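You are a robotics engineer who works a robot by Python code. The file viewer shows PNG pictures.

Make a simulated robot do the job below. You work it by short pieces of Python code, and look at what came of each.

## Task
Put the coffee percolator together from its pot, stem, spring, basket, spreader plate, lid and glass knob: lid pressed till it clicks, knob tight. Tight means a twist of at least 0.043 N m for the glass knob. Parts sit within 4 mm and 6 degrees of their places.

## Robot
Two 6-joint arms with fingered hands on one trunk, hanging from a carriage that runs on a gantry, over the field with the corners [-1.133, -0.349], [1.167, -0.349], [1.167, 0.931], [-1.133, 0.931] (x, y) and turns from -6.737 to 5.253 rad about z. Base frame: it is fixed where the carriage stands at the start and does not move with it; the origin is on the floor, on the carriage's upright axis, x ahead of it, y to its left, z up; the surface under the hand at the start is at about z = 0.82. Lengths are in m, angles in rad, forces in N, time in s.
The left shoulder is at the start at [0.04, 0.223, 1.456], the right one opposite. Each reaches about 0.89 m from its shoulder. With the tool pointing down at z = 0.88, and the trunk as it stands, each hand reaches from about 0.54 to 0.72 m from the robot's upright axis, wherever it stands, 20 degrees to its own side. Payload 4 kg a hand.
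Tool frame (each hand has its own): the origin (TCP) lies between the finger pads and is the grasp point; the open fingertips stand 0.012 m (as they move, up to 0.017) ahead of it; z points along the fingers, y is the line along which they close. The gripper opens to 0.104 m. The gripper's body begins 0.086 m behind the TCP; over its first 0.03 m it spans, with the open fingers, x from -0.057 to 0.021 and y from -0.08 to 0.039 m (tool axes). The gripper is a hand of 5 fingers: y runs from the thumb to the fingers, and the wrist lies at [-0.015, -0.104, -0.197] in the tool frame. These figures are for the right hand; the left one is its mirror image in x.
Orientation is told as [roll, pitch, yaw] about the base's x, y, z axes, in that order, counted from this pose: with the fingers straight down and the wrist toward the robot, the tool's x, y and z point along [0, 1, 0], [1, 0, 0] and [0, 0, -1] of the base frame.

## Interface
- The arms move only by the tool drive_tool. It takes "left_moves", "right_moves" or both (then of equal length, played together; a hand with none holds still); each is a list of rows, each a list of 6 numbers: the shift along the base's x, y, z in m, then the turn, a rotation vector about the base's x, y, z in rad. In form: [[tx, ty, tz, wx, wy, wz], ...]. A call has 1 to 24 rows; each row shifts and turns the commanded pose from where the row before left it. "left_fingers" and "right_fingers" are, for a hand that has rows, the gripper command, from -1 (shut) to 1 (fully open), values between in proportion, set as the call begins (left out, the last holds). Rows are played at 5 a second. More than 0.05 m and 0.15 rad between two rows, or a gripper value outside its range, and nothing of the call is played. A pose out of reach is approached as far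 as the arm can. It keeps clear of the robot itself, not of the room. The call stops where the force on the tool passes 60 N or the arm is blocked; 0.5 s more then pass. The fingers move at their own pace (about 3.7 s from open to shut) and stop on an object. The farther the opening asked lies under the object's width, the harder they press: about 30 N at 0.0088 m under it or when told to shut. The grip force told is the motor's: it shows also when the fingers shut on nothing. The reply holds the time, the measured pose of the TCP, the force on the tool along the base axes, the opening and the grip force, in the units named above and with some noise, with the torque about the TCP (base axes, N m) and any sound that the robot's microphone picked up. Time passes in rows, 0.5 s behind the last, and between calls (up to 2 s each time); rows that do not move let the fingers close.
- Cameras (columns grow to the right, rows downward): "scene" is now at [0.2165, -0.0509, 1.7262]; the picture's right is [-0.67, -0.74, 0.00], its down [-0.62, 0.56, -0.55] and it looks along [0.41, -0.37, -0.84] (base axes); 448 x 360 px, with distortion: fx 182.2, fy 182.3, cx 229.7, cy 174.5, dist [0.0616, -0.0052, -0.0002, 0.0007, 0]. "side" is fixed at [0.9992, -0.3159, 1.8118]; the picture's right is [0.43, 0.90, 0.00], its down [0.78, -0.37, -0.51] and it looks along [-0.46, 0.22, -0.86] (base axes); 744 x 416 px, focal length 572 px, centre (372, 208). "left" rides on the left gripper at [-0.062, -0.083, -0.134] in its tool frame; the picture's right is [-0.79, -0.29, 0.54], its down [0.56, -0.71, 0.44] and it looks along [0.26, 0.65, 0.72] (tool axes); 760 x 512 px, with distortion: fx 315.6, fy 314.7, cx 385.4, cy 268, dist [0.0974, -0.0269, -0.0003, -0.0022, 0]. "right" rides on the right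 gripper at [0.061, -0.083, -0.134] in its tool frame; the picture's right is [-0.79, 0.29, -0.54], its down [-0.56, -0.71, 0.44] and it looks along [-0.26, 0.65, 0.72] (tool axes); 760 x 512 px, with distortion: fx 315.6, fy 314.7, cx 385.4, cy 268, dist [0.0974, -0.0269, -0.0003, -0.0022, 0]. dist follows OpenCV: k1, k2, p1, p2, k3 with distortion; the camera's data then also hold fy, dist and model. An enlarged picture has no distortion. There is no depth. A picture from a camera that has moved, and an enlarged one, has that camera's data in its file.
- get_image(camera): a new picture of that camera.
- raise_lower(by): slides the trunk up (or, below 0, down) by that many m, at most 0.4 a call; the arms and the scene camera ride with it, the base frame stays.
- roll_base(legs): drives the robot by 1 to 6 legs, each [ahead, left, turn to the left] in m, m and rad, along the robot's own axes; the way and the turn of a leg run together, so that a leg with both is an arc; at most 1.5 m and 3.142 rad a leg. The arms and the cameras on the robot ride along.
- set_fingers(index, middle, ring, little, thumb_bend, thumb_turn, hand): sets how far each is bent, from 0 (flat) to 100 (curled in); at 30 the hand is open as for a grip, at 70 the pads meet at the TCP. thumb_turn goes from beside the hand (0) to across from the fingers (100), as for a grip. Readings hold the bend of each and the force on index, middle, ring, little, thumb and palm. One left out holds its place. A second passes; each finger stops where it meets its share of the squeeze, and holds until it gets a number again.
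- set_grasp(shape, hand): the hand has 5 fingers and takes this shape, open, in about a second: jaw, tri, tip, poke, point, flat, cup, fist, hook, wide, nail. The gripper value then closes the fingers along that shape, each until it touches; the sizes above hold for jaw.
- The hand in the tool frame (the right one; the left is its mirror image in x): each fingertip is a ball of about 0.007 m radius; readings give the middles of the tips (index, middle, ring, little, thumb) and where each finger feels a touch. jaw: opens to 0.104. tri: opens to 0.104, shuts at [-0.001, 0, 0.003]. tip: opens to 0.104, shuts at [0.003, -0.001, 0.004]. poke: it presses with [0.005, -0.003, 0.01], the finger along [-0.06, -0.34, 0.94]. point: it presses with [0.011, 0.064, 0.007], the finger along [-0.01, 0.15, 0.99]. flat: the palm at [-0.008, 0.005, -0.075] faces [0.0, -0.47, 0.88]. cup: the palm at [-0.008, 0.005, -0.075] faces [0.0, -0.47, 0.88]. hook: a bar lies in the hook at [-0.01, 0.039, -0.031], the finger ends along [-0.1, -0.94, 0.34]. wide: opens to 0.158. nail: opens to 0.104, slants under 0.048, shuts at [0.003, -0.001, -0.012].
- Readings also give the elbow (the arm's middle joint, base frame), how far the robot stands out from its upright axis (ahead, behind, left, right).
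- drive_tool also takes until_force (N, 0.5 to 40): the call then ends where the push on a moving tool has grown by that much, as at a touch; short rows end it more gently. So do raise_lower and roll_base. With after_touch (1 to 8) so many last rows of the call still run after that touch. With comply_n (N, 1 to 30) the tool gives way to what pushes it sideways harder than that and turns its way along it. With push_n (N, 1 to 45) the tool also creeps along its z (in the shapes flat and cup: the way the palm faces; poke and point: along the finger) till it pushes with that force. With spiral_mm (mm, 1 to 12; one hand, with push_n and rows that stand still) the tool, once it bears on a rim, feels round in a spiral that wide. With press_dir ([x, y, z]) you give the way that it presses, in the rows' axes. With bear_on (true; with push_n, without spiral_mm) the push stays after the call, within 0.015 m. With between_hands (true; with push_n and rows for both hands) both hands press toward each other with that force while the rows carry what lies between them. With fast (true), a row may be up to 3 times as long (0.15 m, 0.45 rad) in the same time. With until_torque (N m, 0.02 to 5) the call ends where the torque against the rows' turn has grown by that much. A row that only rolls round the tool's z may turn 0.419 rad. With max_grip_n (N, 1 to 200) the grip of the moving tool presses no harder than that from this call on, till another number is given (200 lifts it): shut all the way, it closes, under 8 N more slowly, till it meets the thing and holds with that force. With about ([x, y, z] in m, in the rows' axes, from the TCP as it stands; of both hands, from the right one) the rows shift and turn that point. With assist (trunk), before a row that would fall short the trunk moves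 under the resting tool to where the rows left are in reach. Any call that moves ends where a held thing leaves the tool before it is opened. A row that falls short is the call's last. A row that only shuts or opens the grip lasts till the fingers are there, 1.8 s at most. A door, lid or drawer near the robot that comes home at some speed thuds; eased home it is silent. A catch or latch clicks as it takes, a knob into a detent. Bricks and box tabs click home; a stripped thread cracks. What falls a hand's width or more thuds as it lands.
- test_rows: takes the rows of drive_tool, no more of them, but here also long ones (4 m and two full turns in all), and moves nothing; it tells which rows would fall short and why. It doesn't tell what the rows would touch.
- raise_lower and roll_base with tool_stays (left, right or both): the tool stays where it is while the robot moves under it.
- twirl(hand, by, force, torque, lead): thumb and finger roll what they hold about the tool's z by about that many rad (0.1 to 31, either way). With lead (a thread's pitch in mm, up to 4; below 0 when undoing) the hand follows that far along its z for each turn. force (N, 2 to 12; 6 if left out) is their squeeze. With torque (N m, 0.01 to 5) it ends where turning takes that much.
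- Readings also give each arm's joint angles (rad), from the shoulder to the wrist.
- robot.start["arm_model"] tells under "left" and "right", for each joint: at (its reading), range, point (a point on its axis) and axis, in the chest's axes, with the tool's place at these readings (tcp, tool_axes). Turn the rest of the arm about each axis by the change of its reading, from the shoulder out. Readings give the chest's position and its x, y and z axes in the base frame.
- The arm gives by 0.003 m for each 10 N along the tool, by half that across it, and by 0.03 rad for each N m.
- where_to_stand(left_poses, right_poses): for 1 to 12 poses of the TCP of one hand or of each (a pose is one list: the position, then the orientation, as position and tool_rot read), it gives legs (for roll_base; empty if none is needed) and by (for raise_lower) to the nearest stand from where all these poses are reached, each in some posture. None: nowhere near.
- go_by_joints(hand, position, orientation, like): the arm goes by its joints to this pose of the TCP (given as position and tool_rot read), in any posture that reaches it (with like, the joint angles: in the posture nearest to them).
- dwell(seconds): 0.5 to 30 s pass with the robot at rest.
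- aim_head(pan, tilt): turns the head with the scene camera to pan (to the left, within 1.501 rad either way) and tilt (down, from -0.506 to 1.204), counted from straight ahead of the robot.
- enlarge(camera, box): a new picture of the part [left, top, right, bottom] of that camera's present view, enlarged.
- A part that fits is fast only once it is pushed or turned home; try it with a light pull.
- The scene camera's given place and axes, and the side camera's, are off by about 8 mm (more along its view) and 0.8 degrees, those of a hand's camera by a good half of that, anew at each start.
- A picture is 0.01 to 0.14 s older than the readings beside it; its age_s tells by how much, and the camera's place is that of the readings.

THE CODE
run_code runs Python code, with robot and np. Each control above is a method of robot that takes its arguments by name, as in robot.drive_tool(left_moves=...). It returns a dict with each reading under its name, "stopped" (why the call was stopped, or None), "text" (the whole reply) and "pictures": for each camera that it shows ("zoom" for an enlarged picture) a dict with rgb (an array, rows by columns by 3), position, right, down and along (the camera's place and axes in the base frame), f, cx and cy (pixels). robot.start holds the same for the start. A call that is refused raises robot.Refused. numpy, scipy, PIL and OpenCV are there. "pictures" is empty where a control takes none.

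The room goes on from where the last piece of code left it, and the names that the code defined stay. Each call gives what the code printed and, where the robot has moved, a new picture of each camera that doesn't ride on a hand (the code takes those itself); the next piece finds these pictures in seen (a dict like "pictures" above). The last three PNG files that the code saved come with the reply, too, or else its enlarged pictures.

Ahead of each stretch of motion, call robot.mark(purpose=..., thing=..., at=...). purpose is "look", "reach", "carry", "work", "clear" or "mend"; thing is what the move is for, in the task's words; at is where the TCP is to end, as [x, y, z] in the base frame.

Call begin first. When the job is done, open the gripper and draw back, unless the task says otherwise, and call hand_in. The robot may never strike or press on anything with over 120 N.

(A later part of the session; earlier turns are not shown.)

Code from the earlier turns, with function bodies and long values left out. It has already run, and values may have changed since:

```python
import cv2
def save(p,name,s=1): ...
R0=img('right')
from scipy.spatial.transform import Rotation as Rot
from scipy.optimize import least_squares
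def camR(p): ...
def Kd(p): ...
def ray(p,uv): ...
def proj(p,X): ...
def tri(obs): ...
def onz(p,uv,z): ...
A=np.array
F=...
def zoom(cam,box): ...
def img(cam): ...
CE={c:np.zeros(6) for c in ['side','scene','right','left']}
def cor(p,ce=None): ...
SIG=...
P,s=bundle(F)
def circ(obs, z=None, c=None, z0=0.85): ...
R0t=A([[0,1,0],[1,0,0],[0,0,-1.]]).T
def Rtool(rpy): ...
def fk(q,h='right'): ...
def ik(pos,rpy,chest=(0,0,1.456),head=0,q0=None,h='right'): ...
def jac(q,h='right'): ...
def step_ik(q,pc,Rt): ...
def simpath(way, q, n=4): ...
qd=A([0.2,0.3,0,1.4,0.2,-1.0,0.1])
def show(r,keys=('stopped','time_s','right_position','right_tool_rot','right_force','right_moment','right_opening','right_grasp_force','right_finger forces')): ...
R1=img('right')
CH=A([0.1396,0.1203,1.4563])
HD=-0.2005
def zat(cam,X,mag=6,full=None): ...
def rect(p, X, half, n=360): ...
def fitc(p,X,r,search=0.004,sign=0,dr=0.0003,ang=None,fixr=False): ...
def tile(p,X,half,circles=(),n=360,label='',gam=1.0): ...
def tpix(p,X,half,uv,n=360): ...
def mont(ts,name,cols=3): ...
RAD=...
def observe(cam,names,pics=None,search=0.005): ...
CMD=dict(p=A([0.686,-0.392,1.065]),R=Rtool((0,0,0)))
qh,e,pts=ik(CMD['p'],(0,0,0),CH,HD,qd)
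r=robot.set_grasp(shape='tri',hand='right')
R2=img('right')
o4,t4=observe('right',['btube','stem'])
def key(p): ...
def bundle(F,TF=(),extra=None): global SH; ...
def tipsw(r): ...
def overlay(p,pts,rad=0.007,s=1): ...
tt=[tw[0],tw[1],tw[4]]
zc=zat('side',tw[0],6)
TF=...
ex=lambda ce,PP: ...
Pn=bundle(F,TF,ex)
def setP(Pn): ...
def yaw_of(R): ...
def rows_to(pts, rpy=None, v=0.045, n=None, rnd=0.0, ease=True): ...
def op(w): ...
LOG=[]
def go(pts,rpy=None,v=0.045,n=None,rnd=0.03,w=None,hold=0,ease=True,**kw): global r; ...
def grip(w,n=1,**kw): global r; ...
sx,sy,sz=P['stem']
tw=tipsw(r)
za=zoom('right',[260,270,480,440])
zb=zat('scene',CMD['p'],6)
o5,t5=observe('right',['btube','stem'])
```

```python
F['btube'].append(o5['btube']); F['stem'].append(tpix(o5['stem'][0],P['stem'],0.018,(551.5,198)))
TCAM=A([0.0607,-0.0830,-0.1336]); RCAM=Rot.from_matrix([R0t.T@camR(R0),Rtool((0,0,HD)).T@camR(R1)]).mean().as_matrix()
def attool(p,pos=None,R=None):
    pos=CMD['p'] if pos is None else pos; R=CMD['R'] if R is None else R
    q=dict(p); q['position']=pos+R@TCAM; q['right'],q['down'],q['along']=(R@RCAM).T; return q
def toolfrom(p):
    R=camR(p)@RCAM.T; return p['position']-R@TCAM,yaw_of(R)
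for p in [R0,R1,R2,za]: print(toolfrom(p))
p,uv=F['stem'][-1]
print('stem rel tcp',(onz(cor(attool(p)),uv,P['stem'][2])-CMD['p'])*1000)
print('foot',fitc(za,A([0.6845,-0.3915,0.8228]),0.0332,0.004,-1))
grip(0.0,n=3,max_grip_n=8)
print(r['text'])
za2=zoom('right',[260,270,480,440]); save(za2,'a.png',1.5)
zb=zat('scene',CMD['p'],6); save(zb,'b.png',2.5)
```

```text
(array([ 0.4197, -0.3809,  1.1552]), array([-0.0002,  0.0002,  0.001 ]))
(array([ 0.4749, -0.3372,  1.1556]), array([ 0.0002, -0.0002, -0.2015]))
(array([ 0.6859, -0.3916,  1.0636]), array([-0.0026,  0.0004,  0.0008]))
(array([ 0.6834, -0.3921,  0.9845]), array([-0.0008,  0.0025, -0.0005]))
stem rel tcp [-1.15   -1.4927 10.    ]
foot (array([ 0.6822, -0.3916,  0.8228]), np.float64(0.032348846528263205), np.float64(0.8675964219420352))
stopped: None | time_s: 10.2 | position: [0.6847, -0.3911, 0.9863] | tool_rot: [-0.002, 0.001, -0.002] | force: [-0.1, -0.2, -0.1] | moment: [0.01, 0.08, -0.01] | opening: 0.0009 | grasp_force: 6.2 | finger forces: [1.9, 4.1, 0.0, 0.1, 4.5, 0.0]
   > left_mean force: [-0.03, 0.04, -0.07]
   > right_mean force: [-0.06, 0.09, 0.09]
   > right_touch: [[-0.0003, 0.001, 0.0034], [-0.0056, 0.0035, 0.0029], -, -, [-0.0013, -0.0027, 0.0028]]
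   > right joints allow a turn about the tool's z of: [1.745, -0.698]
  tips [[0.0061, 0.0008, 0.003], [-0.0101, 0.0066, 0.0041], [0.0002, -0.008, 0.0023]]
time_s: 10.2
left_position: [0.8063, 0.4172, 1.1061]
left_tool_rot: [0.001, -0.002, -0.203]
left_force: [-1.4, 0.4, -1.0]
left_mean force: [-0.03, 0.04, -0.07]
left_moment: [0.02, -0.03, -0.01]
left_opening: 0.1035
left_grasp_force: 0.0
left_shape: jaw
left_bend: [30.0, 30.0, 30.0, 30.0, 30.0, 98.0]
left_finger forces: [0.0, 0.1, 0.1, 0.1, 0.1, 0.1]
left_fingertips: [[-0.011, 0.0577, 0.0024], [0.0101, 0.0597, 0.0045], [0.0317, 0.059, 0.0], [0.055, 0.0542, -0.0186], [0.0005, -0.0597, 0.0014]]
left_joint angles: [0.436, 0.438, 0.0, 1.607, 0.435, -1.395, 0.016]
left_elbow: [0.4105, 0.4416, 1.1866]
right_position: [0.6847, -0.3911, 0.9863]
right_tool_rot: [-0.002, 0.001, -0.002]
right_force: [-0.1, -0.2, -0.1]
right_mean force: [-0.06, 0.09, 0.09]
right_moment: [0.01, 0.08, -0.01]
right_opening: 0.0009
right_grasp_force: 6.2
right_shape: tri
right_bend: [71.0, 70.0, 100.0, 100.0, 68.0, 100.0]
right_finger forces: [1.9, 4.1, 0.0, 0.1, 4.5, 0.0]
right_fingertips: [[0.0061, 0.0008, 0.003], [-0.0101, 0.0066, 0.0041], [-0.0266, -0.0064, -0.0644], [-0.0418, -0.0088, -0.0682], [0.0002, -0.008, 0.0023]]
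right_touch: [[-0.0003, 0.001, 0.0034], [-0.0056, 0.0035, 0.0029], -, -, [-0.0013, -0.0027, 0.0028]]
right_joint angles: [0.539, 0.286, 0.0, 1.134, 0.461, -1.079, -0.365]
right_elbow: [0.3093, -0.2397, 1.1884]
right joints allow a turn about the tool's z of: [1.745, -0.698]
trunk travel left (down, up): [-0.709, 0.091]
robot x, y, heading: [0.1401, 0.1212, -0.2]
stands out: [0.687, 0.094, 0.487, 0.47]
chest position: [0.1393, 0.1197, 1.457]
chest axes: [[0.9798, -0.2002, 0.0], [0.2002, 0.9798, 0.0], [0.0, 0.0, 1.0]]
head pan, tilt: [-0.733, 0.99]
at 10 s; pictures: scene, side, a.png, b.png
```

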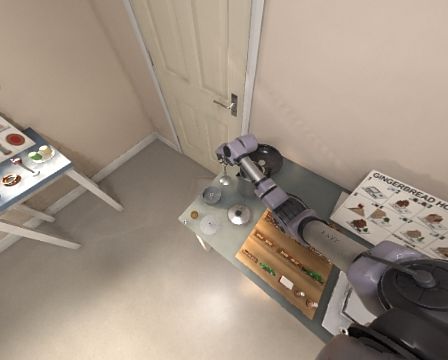

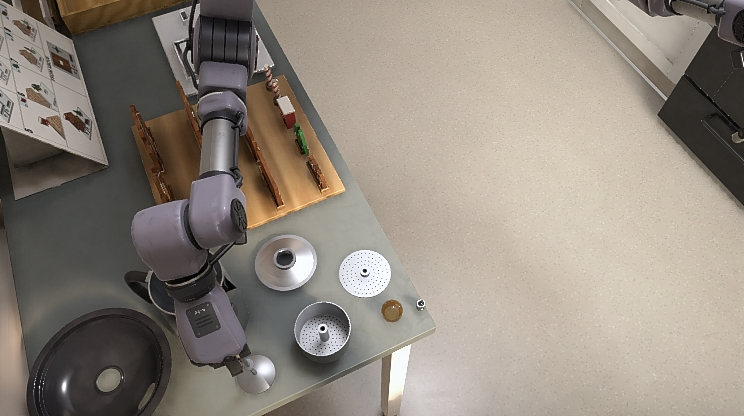

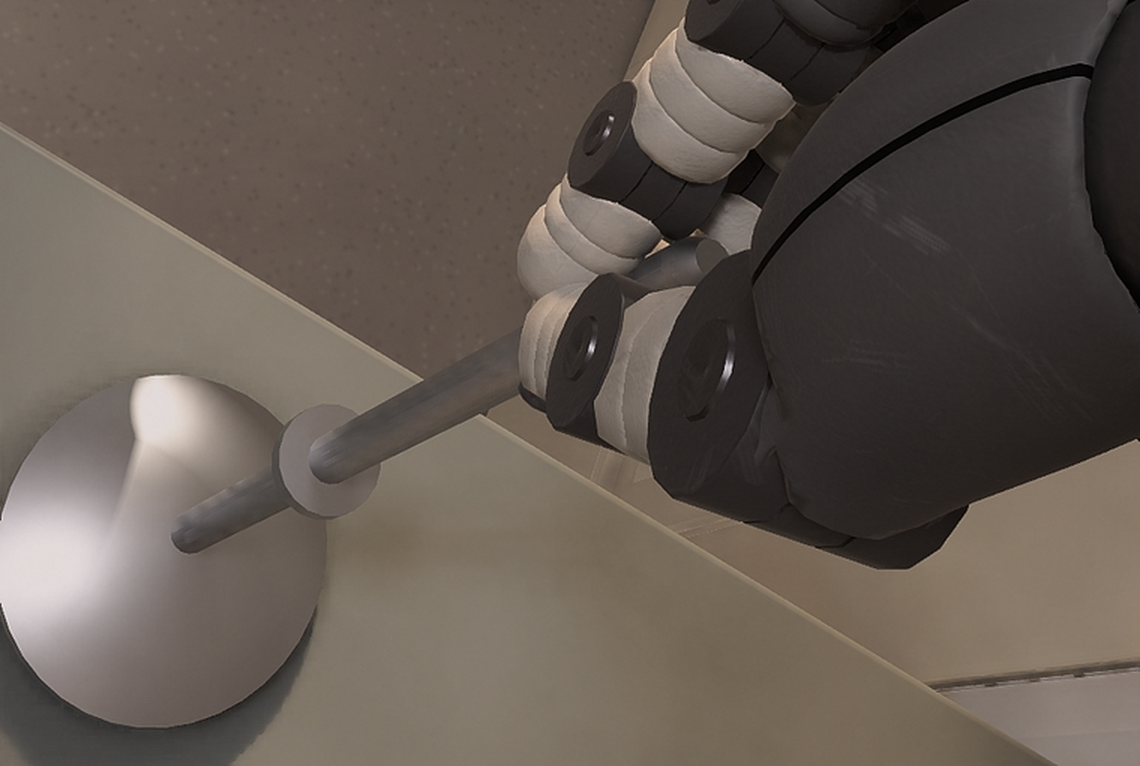

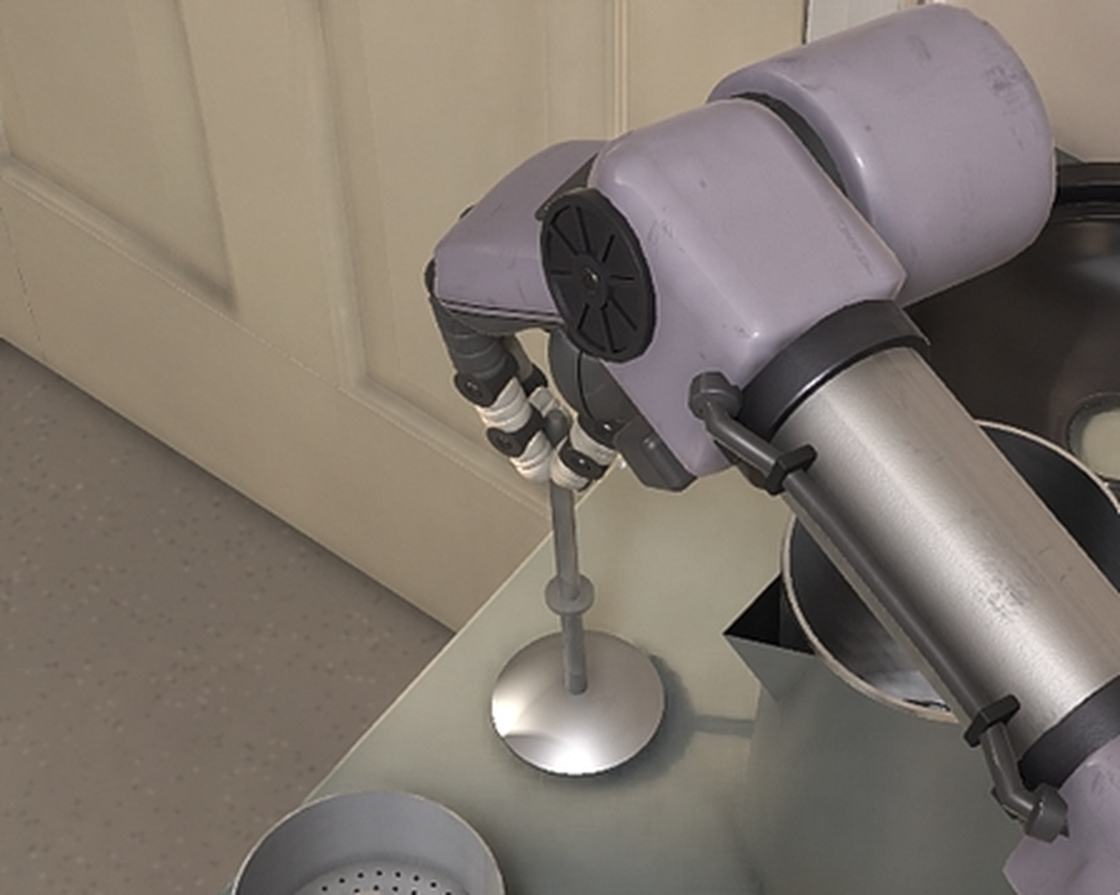

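```python
px,py,pz=P['potrim']
robot.mark(purpose='carry',thing='stem',at=[px,py,0.99])
go([[CMD['p'][0],CMD['p'][1],1.178],[px+0.003,py+0.001,1.178]],rnd=0.045,v=0.04,hold=2)
print(r['right_joint angles'])
za3=zoom('right',[200,250,480,500]); save(za3,'a.png',1.5)
zb=zat('scene',CMD['p']-[0,0,0.1],5); save(zb,'b.png',2.5)
zc=zat('side',CMD['p']-[0,0,0.12],3); save(zc,'c.png',1.5)
```

```text
stopped: None | time_s: 12.7 | position: [0.553, -0.429, 1.1775] | tool_rot: [-0.002, 0.001, -0.002] | force: [0.4, -0.3, -0.2] | moment: [0.0, 0.0, -0.01] | opening: 0.0001 | grasp_force: 5.8 | finger forces: [0.1, 4.8, 0.0, 0.0, 0.0, 0.0]
   > left_mean force: [0.24, 0.19, -0.03]
   > right_mean force: [0.07, -0.18, -0.6]
   > right_touch: [-, [-0.0054, 0.0035, 0.0034], -, -, -]
   > right joints allow a turn about the tool's z of: [1.571, -1.222]
  cmd [ 0.5524 -0.4286  1.178 ] err mm [ 0.632  -0.4447 -0.5   ]
[0.227, 0.897, 0.0, 1.934, 0.93, -1.37, 0.101]
at 13 s; pictures: scene, side, a.png, b.png, c.png
```

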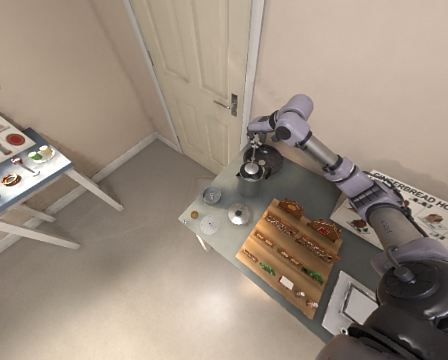

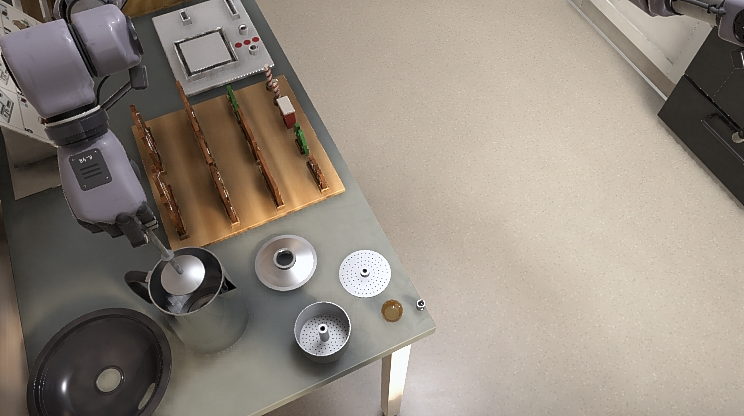

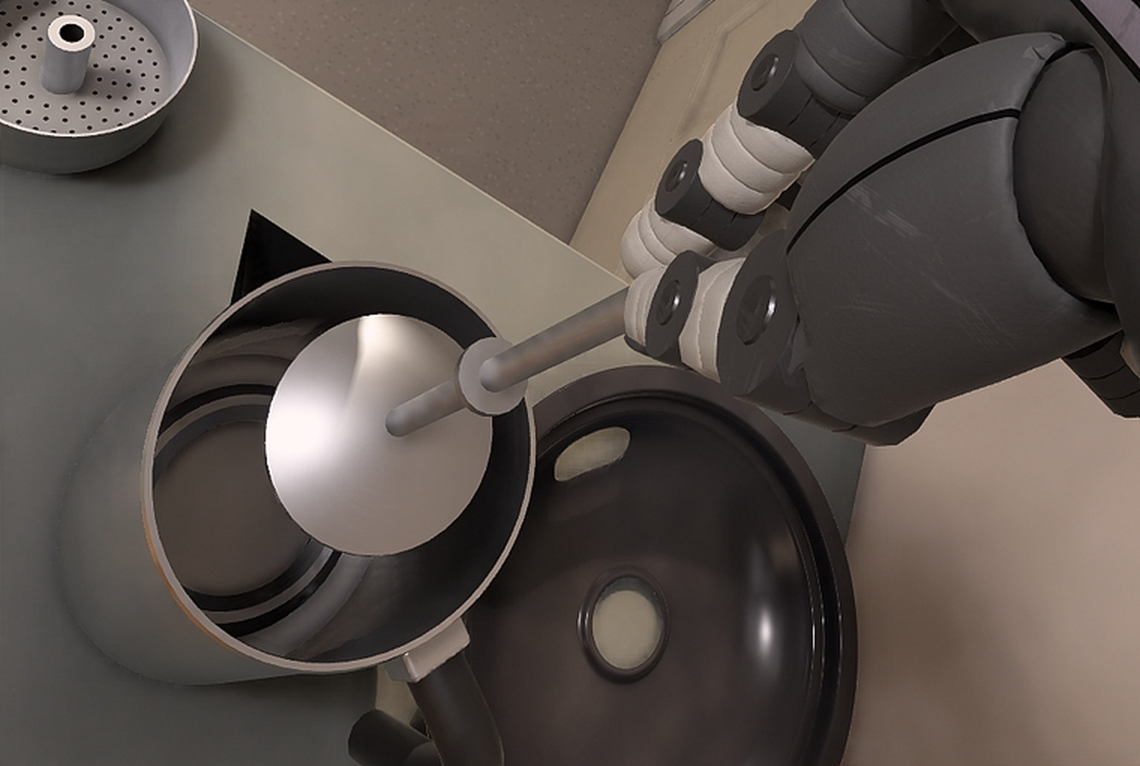

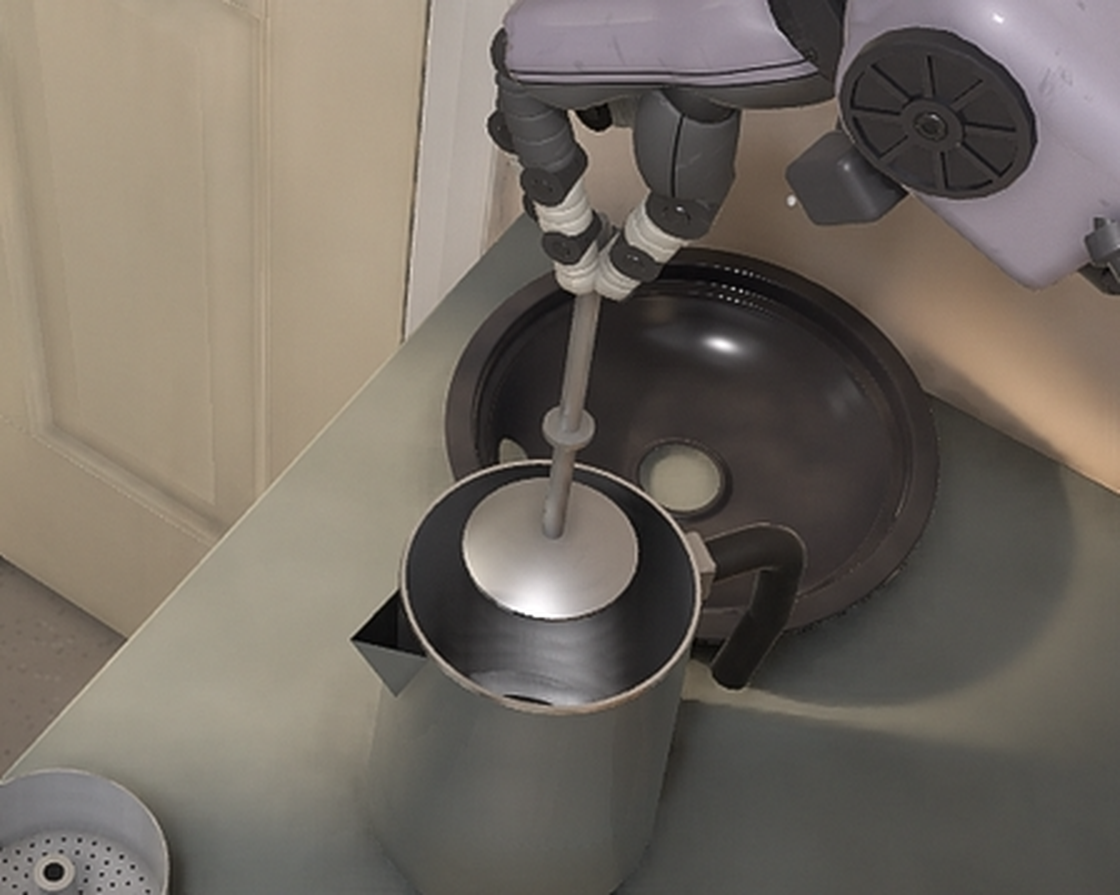

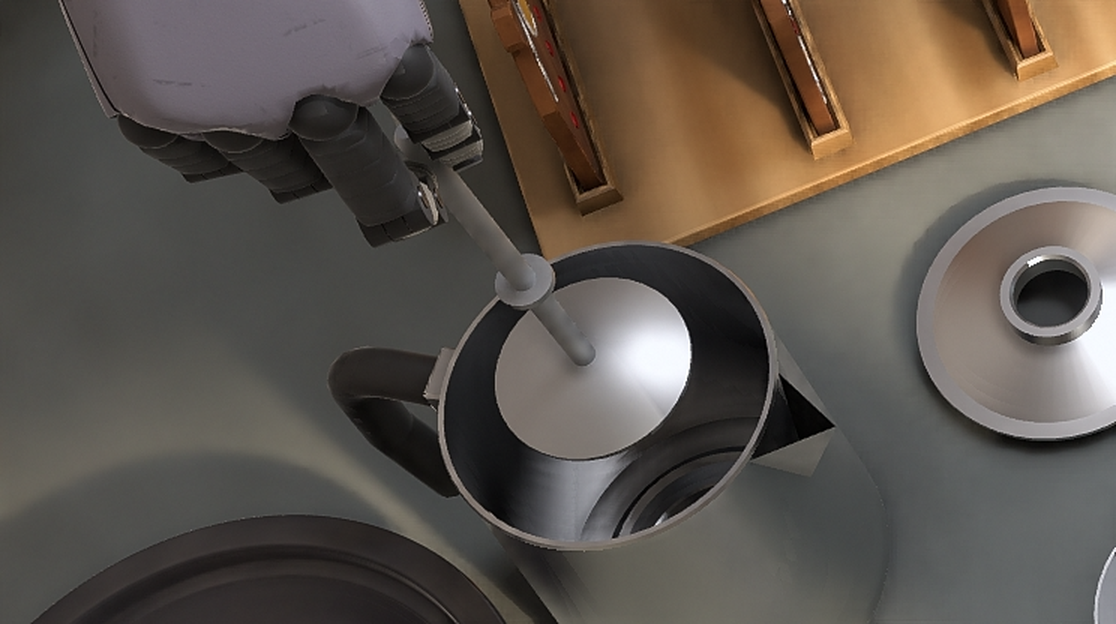

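```python
def tric(pics,X,rad,search=0.006,sign=0,name=None,it=2,ang=None,dr=0.0003,gam=0.7):
    X=A(X,float)
    for k in range(it):
        obs=[];ts=[];rs=[]
        for i,p in enumerate(pics):
            c,r2,s=fitc(p,X,rad,search if k==0 else 0.0016,sign,dr=dr,ang=None if ang is None else ang[i]); obs.append((p,proj(cor(p),c)[0])); rs.append((round(r2,4),round(s,2)))
            ts.append(tile(p,X,max(0.015,rad*1.25),[(c,r2)],gam=gam))
        X,e=tri([(cor(p),uv) for p,uv in obs])
    print(name,X,e,[(float(a),float(b)) for a,b in rs]); return X,obs,ts
Xf,_,ts1=tric([za3,zb,zc],[0.552,-0.43,1.015],0.0325,0.008,-1,'foot')
Xr,obr,ts2=tric([za3,zb,zc],P['potrim'],0.056,0.003,1,'rim')
Xc,_,ts3=tric([za3,zb,zc],[0.552,-0.431,1.087],0.0089,0.005,0,'collar')
mont(ts1+ts2+ts3,'a.png')
save(tile(za3,A([Xr[0],Xr[1],0.825]),0.07,[(Xr,0.0335)],n=700,gam=0.5),'b.png')
```

```text
foot [ 0.5506 -0.4297  1.0135] [0.0005 0.0006 0.0008] [(0.0328, 1.6), (0.0328, 1.11), (0.0331, 1.5)]
rim [ 0.5483 -0.4304  0.9915] [0.0005 0.0006 0.0007] [(0.0559, 1.64), (0.0558, 1.04), (0.0557, 1.33)]
collar [ 0.5526 -0.4316  1.0851] [0.0006 0.0001 0.0007] [(0.009, 1.24), (0.0094, 0.85), (0.0091, 1.04)]
at 13 s; pictures: a.png, b.png
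```

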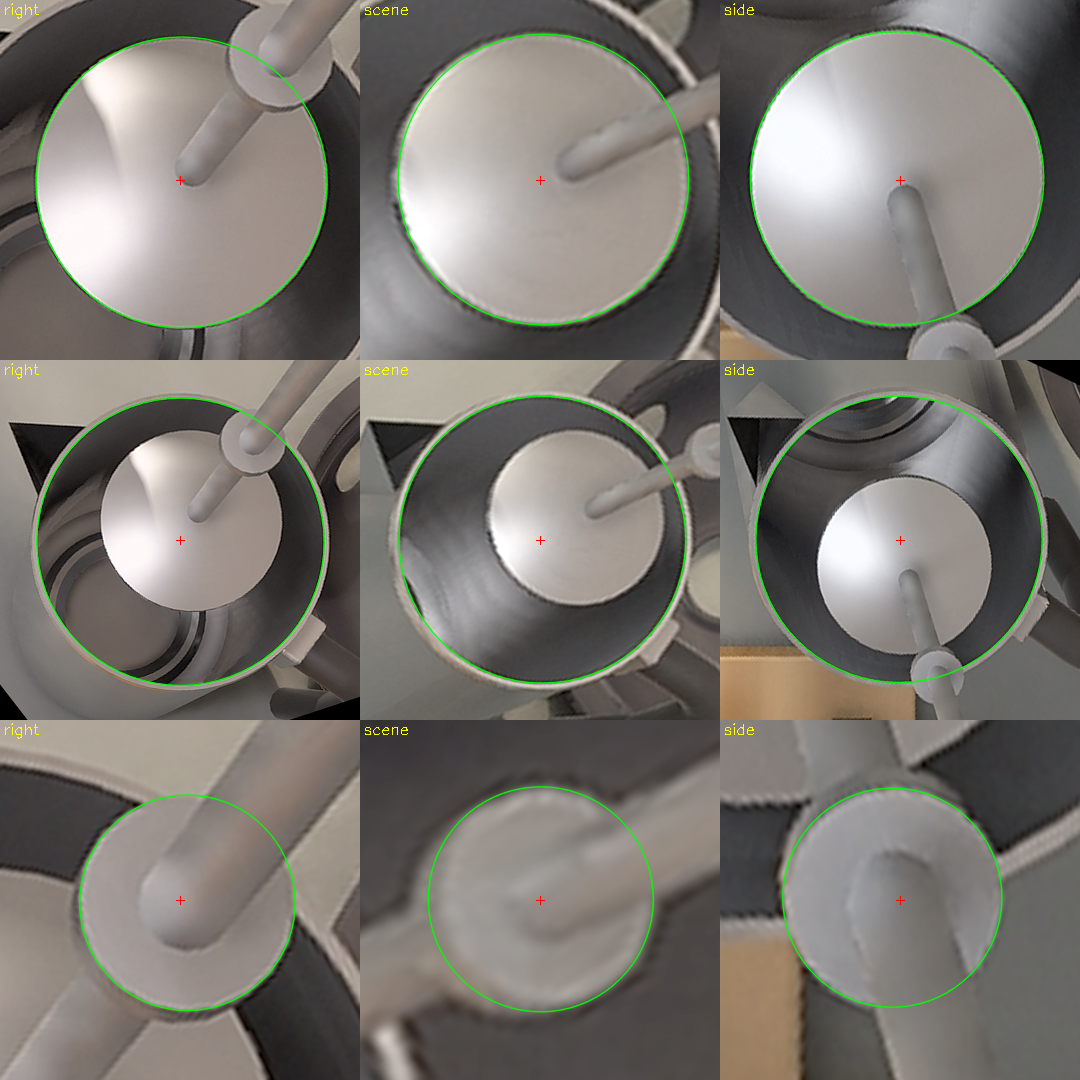

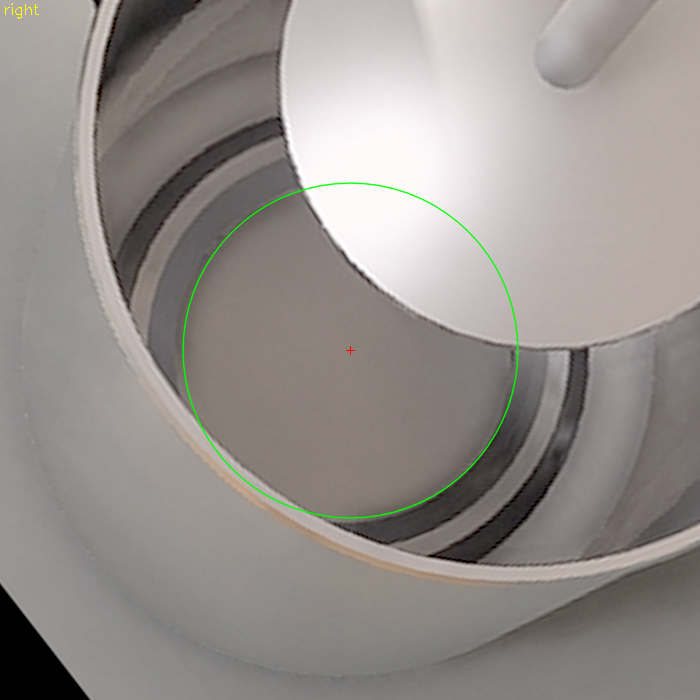

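```python
P['potrim']=Xr; F['potrim']=obr
tx,ty=CMD['p'][:2]+(Xr-Xf)[:2]
go([[tx,ty,1.002]],v=0.04)
go([[tx,ty,0.985]],v=0.003,ease=False,until_force=2.0)
za3=zoom('right',[200,250,480,500]); save(za3,'a.png',1.5)
zb=zat('scene',CMD['p'],6); save(zb,'b.png',2.5)
```

```text
stopped: stopped in row 5 (right hand): the held thing left the tool; the commanded pose is now the measured one | time_s: 14.0 | position: [0.5529, -0.4295, 1.0545] | tool_rot: [0.0, 0.001, -0.001] | force: [-0.2, -0.4, -0.1] | moment: [0.01, 0.01, 0.0] | opening: 0.0001 | grasp_force: 2.9 | finger forces: [0.1, 0.0, 0.1, 0.0, 0.0, 0.0]
   > right joints allow a turn about the tool's z of: [2.269, -1.571]
   > heard: thud
   > stopped in row 5 (right hand): the held thing left the tool; the commanded pose is now the measured one
  cmd [ 0.5529 -0.4295  1.0545] err mm [0. 0. 0.]
stopped: stopped in row 17 (right hand): the force on the tool changed by as much as was asked; the commanded pose now lies on the row's line, as far along as the tool got | time_s: 18.0 | position: [0.5511, -0.4299, 1.0112] | tool_rot: [-0.002, 0.001, -0.001] | force: [-0.6, 0.4, 1.3] | moment: [0.0, -0.02, 0.03] | opening: 0.0001 | grasp_force: 8.3 | finger forces: [0.1, 0.0, 0.1, 0.1, 0.0, 0.1]
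   > right joints allow a turn about the tool's z of: [3.142, -1.571]
   > stopped in row 17 (right hand): the force on the tool changed by as much as was asked; the commanded pose now lies on the row's line, as far along as the tool got
  cmd [ 0.5511 -0.4299  1.0112] err mm [0. 0. 0.]
at 18 s; pictures: scene, side, a.png, b.png
```

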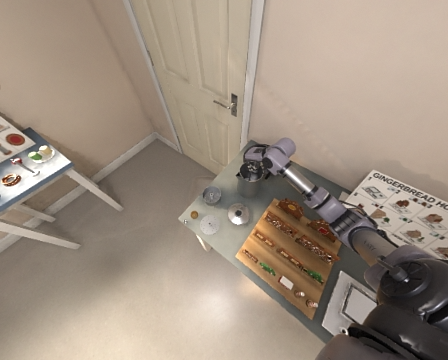

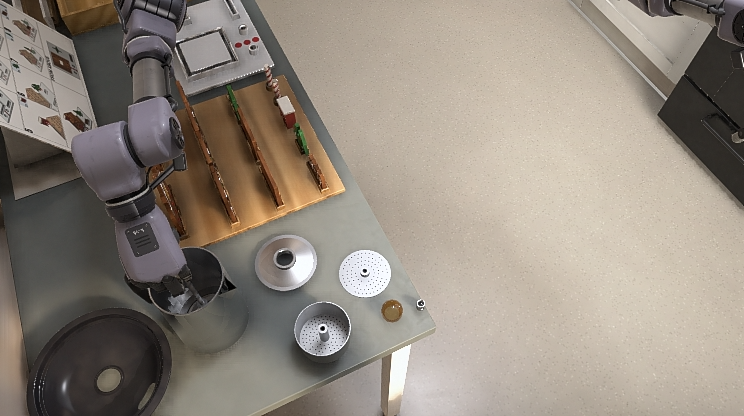

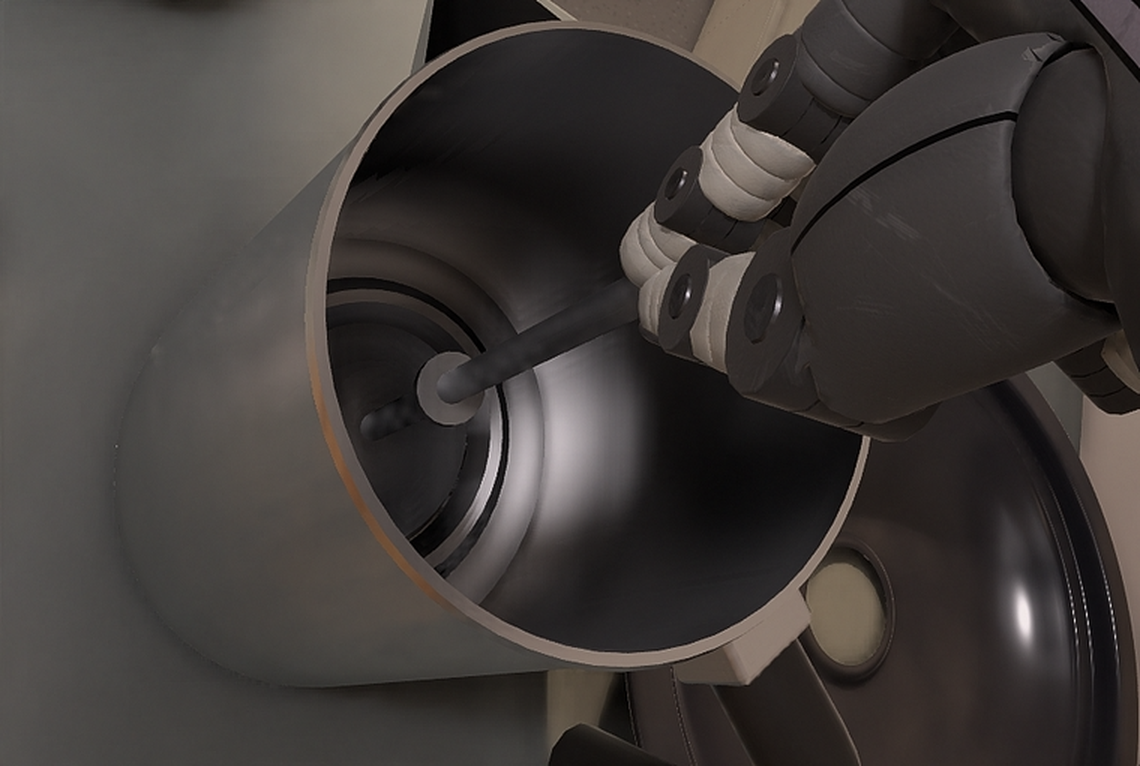

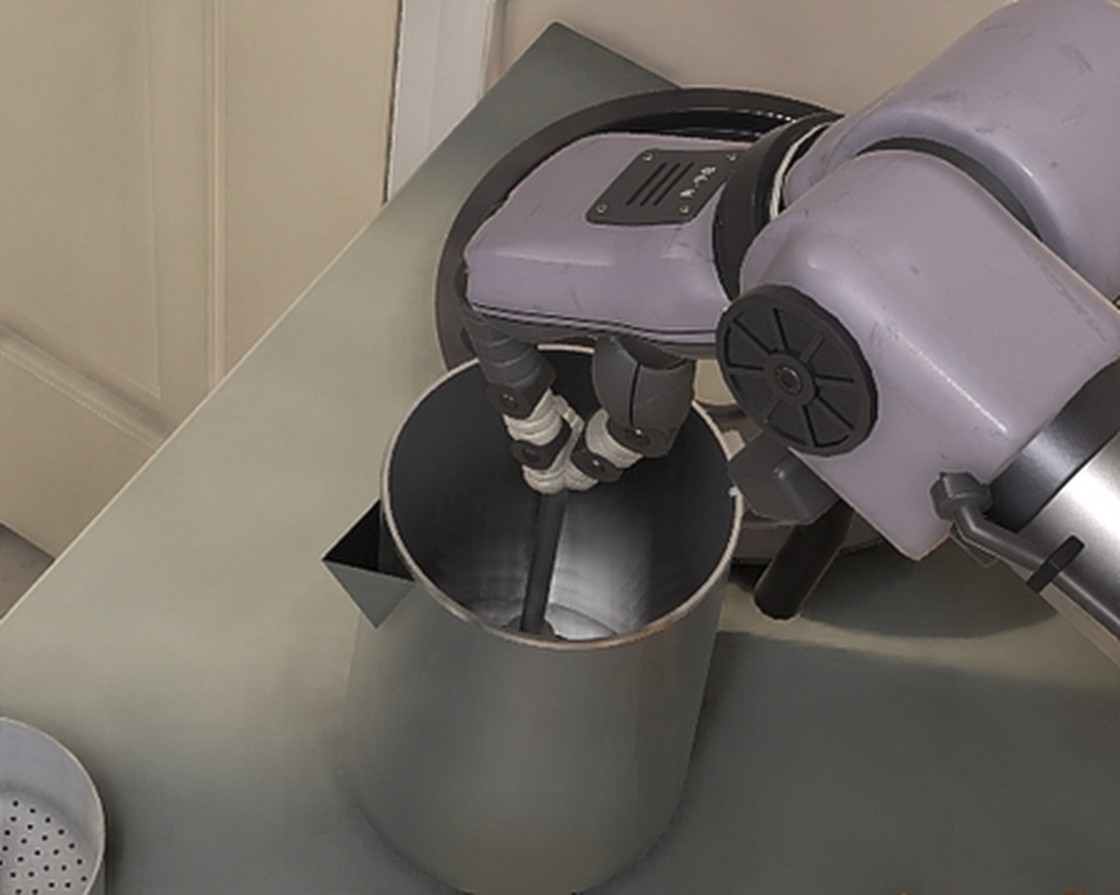

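```python
print('collar',fitc(za3,A([Xr[0],Xr[1],0.897]),0.009,0.004,-1),'rim',fitc(za3,Xr,0.056,0.003,1))
CMD['R']=Rtool((0,0,0))
sp=P['spring']
robot.mark(purpose='reach',thing='spring',at=[sp[0],sp[1],0.836])
go([[CMD['p'][0],CMD['p'][1],1.045],[0.60,-0.29,1.045],[sp[0],sp[1]+0.001,0.93],[sp[0],sp[1]+0.001,0.872]],w=0.034,v=0.045,rnd=0.04)
print(r['right_joint angles'],r['chest position'])
P['stemtop']=A([Xr[0],Xr[1],0.9995]); RAD['stemtop']=(0.0026,-1)
zb=zat('scene',P['stemtop']); zc=zat('side',P['stemtop'],5)
Xs,obs,ts=tric([zb,zc],P['stemtop'],0.0026,0.004,-1,'stemtop')
Xr2,_,ts2=tric([zb,zc],P['potrim'],0.056,0.003,1,'rim')
o6,t6=observe('right',['spring']); mont(ts+t6,'a.png')
save(zc,'b.png',1.5); save(img('right'),'c.png')
```

```text
collar (array([ 0.5505, -0.4301,  0.897 ]), np.float64(0.008890016931725768), np.float64(1.0970293610038515)) rim (array([ 0.549 , -0.4308,  0.9915]), np.float64(0.05588850185464987), np.float64(1.4598734723298294))
stopped: None | time_s: 20.1 | position: [0.6541, -0.1673, 0.9779] | tool_rot: [-0.004, 0.003, -0.002] | force: [-0.2, -0.4, -0.4] | moment: [0.01, -0.03, -0.05] | opening: 0.0333 | grasp_force: 0.0 | finger forces: [0.0, 0.1, 0.0, 0.0, 0.1, 0.0]
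   > right hand out of reach, approached as far as the arm can: row 8 (row 8: the arm would meet the robot's body; short by 0.007 m and 0.0 rad)
   > right joints allow a turn about the tool's z of: [0.0, -1.92]
  cmd [ 0.6932 -0.0792  0.872 ] err mm [-39.1233 -88.1057 105.9   ]
[0.251, -0.194, 0.0, 1.56, -0.068, -1.18, -0.209] [0.1393, 0.1195, 1.457]
stemtop [ 0.55   -0.4304  0.9995] [0.0008 0.0008] [(0.0026, 1.22), (0.0026, 1.91)]
rim [ 0.5487 -0.4304  0.9923] [0.0008 0.0008] [(0.0559, 1.22), (0.0557, 1.74)]
at 20 s; pictures: scene, side, a.png, b.png, c.png
```

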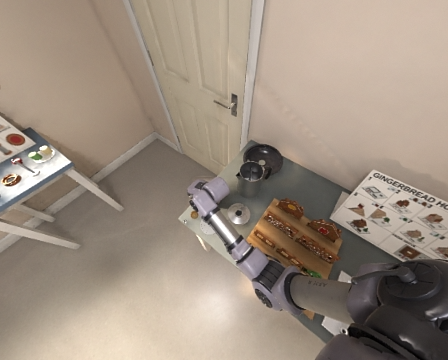

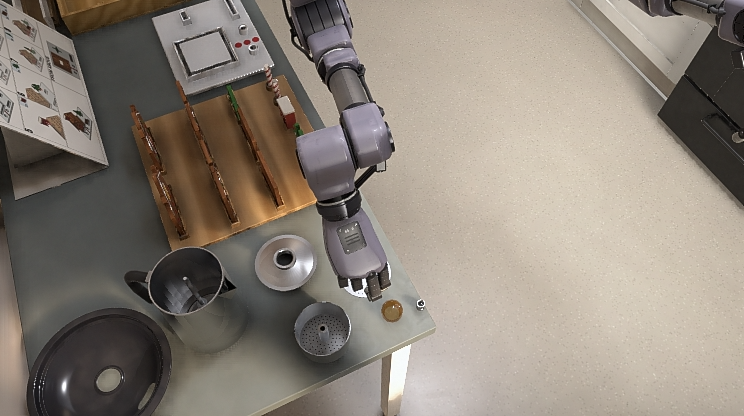

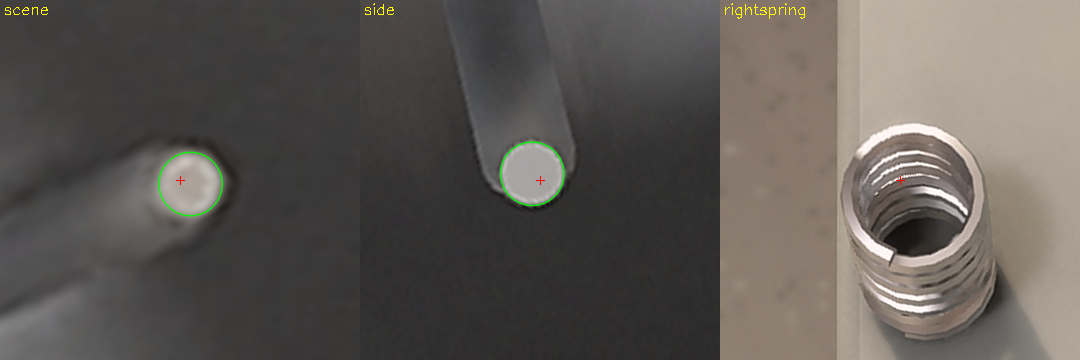

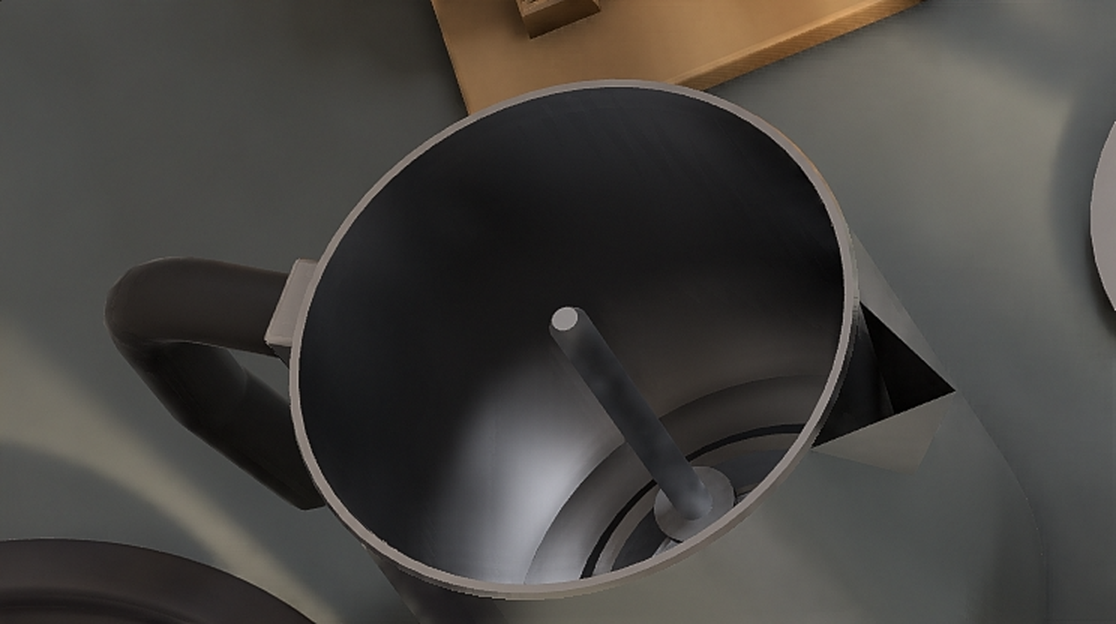

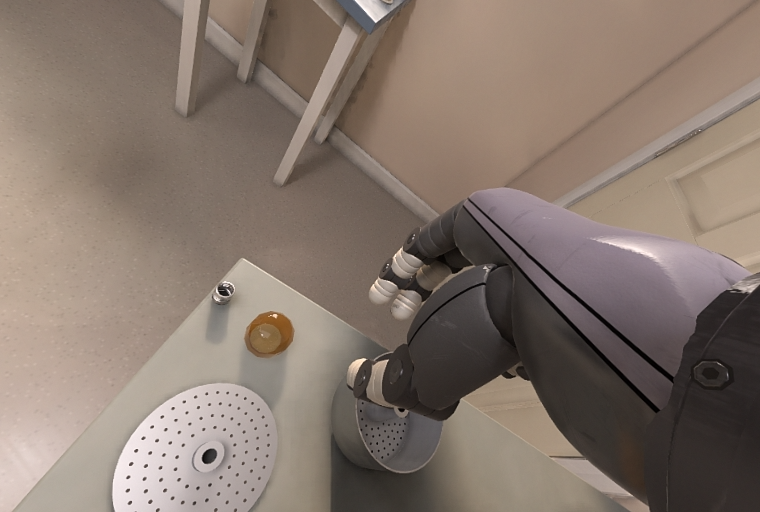

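```python
P['stemtop']=Xs; F['stemtop']=obs
F['spring'].append(tpix(o6['spring'][0],P['spring'],0.018,(914,195)))
pc,rc=toolfrom(o6['spring'][0]); print(pc,rc)
CMD['p']=(A(r['right_position'])+pc)/2
def test(pts,rpy=None,v=0.045,rnd=0.03,n=None):
    rows,_,_=rows_to(pts,rpy,v,n,rnd); t=robot.test_rows(right_moves=rows)['text'].splitlines()[0]; return t
for nm,X in [('spring',(0.693,-0.08,0.836)),('plate',(0.589,-0.143,0.834)),('knob',(0.681,-0.132,0.84)),('lid',(0.505,-0.269,0.845)),('basket',(0.67,-0.26,0.865))]:
    for yaw in [0,0.4,0.7,1.0,1.3]:
        q,e,_=ik(X,(0,0,yaw),CH,HD,qd); q2,_,_=ik(A(X)+[0,0,0.06],(0,0,yaw),CH,HD,qd)
        rows=[[0,0,0,0,0,yaw/4]]*4+[list((A(X)+[0,0,0.06]-CMD['p'])/4)+[0,0,0]]*4+[[0,0,-0.03,0,0,0]]*2
        print(nm,yaw,q.round(2),q2[1].round(2),np.linalg.svd(jac(q)[0])[1][-1].round(3),robot.test_rows(right_moves=rows)['text'].splitlines()[0][:170])
```

```text
[ 0.6542 -0.1678  0.977 ] [-0.0055  0.0048 -0.0008]
spring 0 [ 0.4  -0.28  0.    0.8  -0.29 -0.58  0.01] -0.33 0.068 right hand would fall short: row 5, 6, 7, 8 (row 5: the arm would meet the robot's body; short by 0.031 m and 0.0 rad; the last pose is in reach with the trunk moved by 0
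spring 0.4 [ 0.46 -0.22  0.    0.82  0.2  -0.74 -0.67] -0.25 0.078 right hand would fall short: row 7, 8 (row 7: the arm would meet the robot's body; short by 0.012 m and 0.0 rad; another posture of the arm reaches the last pose; with as
spring 0.7 [ 0.58 -0.16  0.    0.68  0.44 -0.86 -1.06] -0.19 0.052 every row is in reach
spring 1.0 [ 0.8  -0.13  0.    0.29  0.64 -0.89 -1.48] -0.15 0.0 right hand would fall short: row 10 (row 10: the arm is stretched; short by 0.009 m and 0.0 rad; the last pose is in reach with the trunk moved by -0.1 m; with assist the
spring 1.3 [ 0.83 -0.13  0.    0.29  0.63 -1.05 -1.71] -0.13 0.0 right hand would fall short: row 9, 10 (row 9: the arm is stretched; short by 0.021 m and 0.0 rad; the last pose is in reach with the trunk moved by -0.15 m; with assist 
plate 0 [ 0.07 -0.18  0.    1.33 -0.05 -0.77 -0.22] -0.22 0.109 right hand would fall short: row 5, 6, 7, 8 (row 5: the arm would meet the robot's body; short by 0.022 m and 0.0 rad; another posture of the arm reaches the last pose; w
plate 0.4 [ 0.13 -0.09  0.    1.33  0.33 -0.94 -0.74] -0.11 0.125 every row is in reach
plate 0.7 [ 0.2  -0.04  0.    1.27  0.52 -1.1  -1.05] -0.04 0.118 every row is in reach
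plate 1.0 [ 0.3  -0.    0.    1.14  0.63 -1.25 -1.34] -0.01 0.101 every row is in reach
plate 1.3 [ 0.43  0.    0.    0.96  0.66 -1.38 -1.63] 0.0 0.077 every row is in reach
knob 0 [ 0.36 -0.2   0.    0.93 -0.12 -0.66 -0.12] -0.23 0.086 right hand would fall short: row 5, 6, 7, 8 (row 5: the arm would meet the robot's body; short by 0.021 m and 0.0 rad; another posture of the arm reaches the last pose; w
knob 0.4 [ 0.43 -0.13  0.    0.91  0.31 -0.82 -0.73] -0.15 0.086 every row is in reach
knob 0.7 [ 0.54 -0.08  0.    0.77  0.52 -0.94 -1.11] -0.09 0.061 every row is in reach
knob 1.0 [ 0.81 -0.04  0.    0.3   0.7  -0.96 -1.55] -0.06 0.0 every row is in reach
knob 1.3 [ 0.83 -0.05  0.    0.3   0.68 -1.11 -1.77] -0.05 0.0 right hand would fall short: row 9, 10 (row 9: the arm is stretched; short by 0.014 m and 0.0 rad; the last pose is in reach with the trunk moved by -0.15 m; with assist 
lid 0 [-0.11  0.16  0.    1.57  0.32 -0.83 -0.27] 0.19 0.119 every row is in reach
lid 0.4 [-0.04  0.26  0.    1.53  0.69 -0.98 -0.76] 0.31 0.115 every row is in reach
lid 0.7 [ 0.04  0.31  0.    1.45  0.87 -1.14 -1.09] 0.36 0.114 every row is in reach
lid 1.0 [ 0.14  0.31  0.    1.33  0.95 -1.32 -1.39] 0.37 0.107 every row is in reach
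lid 1.3 [ 0.26  0.29  0.    1.18  0.93 -1.5  -1.68] 0.35 0.091 every row is in reach
basket 0 [ 0.39  0.03  0.    1.03  0.22 -0.8  -0.3 ] 0.04 0.103 every row is in reach
basket 0.4 [ 0.48  0.11  0.    0.93  0.58 -0.94 -0.86] 0.12 0.078 every row is in reach
basket 0.7 [ 0.63  0.14  0.    0.7   0.75 -1.05 -1.25] 0.16 0.045 every row is in reach
basket 1.0 [ 0.84  0.15  0.    0.32  0.82 -1.11 -1.66] 0.17 0.0 right hand would fall short: row 10 (row 10: the arm is stretched; short by 0.02 m and 0.0 rad; the last pose is in reach with the trunk moved by -0.15 m; with assist the
basket 1.3 [ 0.87  0.14  0.    0.32  0.76 -1.26 -1.87] 0.16 0.0 right hand would fall short: row 8, 9, 10 (row 8: the arm is stretched; short by 0.008 m and 0.0 rad; the last pose is in reach with the trunk moved by -0.2 m; with assis
at 20 s; pictures: scene, side
```

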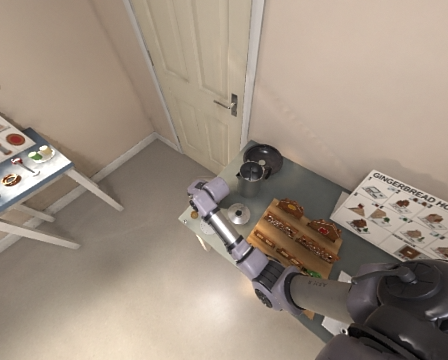

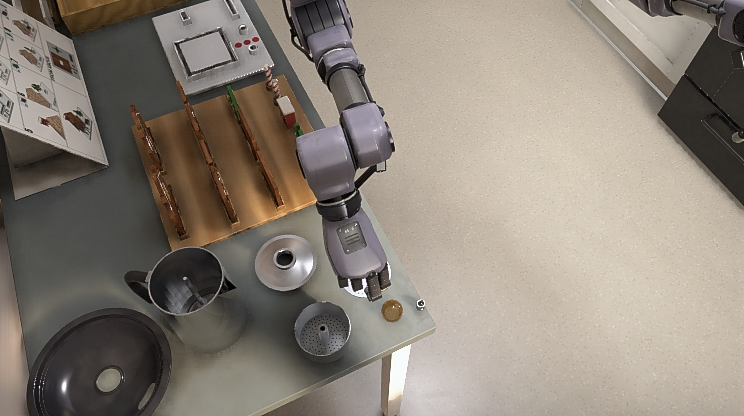

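```python
class Stop(Exception): pass
def go(pts,rpy=None,v=0.045,n=None,rnd=0.03,w=None,hold=0,ease=True,**kw):
    global r
    rows,pe,Re=rows_to(pts,rpy,v,n,rnd,ease); rows+=[[0.]*6]*hold
    t=robot.test_rows(right_moves=rows)['text'].splitlines()[0]
    if 'every row' not in t: raise Stop(t)
    if w is not None: kw['right_fingers']=op(w)
    p0=CMD['p'].copy()
    r=robot.drive_tool(right_moves=rows,**kw); show(r)
    bad='out of reach' in r['text']
    if r['stopped'] is None and not bad: CMD['p']=pe; CMD['R']=Re
    elif r['stopped'] and "row's line" in r['stopped'] and len(pts)==1 and rpy is None:
        d=(pe-p0)/np.linalg.norm(pe-p0); CMD['p']=p0+d*((A(r['right_position'])-p0)@d)
    else:
        CMD['p']=A(r['right_position']); CMD['R']=Rtool(r['right_tool_rot']); raise Stop(str(r['stopped']))
    print('  cmd',CMD['p'],'err mm',(A(r['right_position'])-CMD['p'])*1000); LOG.append((dict(CMD),r)); return r
Pn=bundle(F,TF,ex); print(CE); print(Pn); setP(Pn)
ys=0.66
def tcp_for(X,off,rpy): return A(X)-Rtool(rpy)@A(off)
g=tcp_for([P['spring'][0],P['spring'][1],0.868],[-0.0015,0.0003,0],(0,0,ys))
go([g],(0,0,ys),v=0.035,hold=2)
o7,t7=observe('right',['spring']); print(toolfrom(o7['spring'][0]))
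za=zoom('right',[260,270,480,440]); save(za,'b.png',1.5)
mont(t7+[tile(attool(o7['spring'][0]),P['spring'],0.018)],'a.png',2)
```

```text
cost 30.6 136 sd first pt [0.001  0.0009 0.0013]
{'side': array([-0.0045,  0.0042, -0.0019,  0.0043, -0.0048,  0.0009]), 'scene': array([-0.0022, -0.0003,  0.0054, -0.0135,  0.0031, -0.0022]), 'right': array([ 0.0018, -0.0027, -0.0073, -0.0033,  0.0008, -0.0095]), 'left': array([0., 0., 0., 0., 0., 0.])}
{'stem': array([ 0.6825, -0.3924,  0.9959]), 'btube': array([ 0.6694, -0.2614,  0.8693]), 'hub': array([ 0.588 , -0.144 ,  0.8337]), 'spring': array([ 0.6925, -0.0815,  0.8394]), 'lid': array([ 0.5041, -0.2702,  0.8454]), 'spout': array([ 0.5954, -0.3636,  0.9911]), 'corner': array([ 0.7372, -0.0729,  0.8183]), 'potrim': array([ 0.5479, -0.4304,  0.992 ]), 'stemtop': array([ 0.5495, -0.4304,  0.9998])}
stopped: None | time_s: 22.0 | position: [0.6922, -0.0798, 0.8682] | tool_rot: [-0.003, 0.001, 0.655] | force: [-0.4, -0.2, -0.2] | moment: [-0.01, 0.0, 0.01] | opening: 0.0333 | grasp_force: 0.1 | finger forces: [0.0, 0.1, 0.0, 0.1, 0.0, 0.0]
   > left_mean force: [-0.29, -0.01, 0.25]
   > right_mean force: [-0.16, 0.58, -0.66]
   > right joints allow a turn about the tool's z of: [0.175, -0.524]
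  cmd [ 0.6913 -0.0805  0.868 ] err mm [0.8845 0.704  0.2   ]
(array([ 0.6919, -0.0822,  0.8677]), array([-0.0026,  0.0027,  0.655 ]))
at 22 s; pictures: scene, side, b.png, a.png
```

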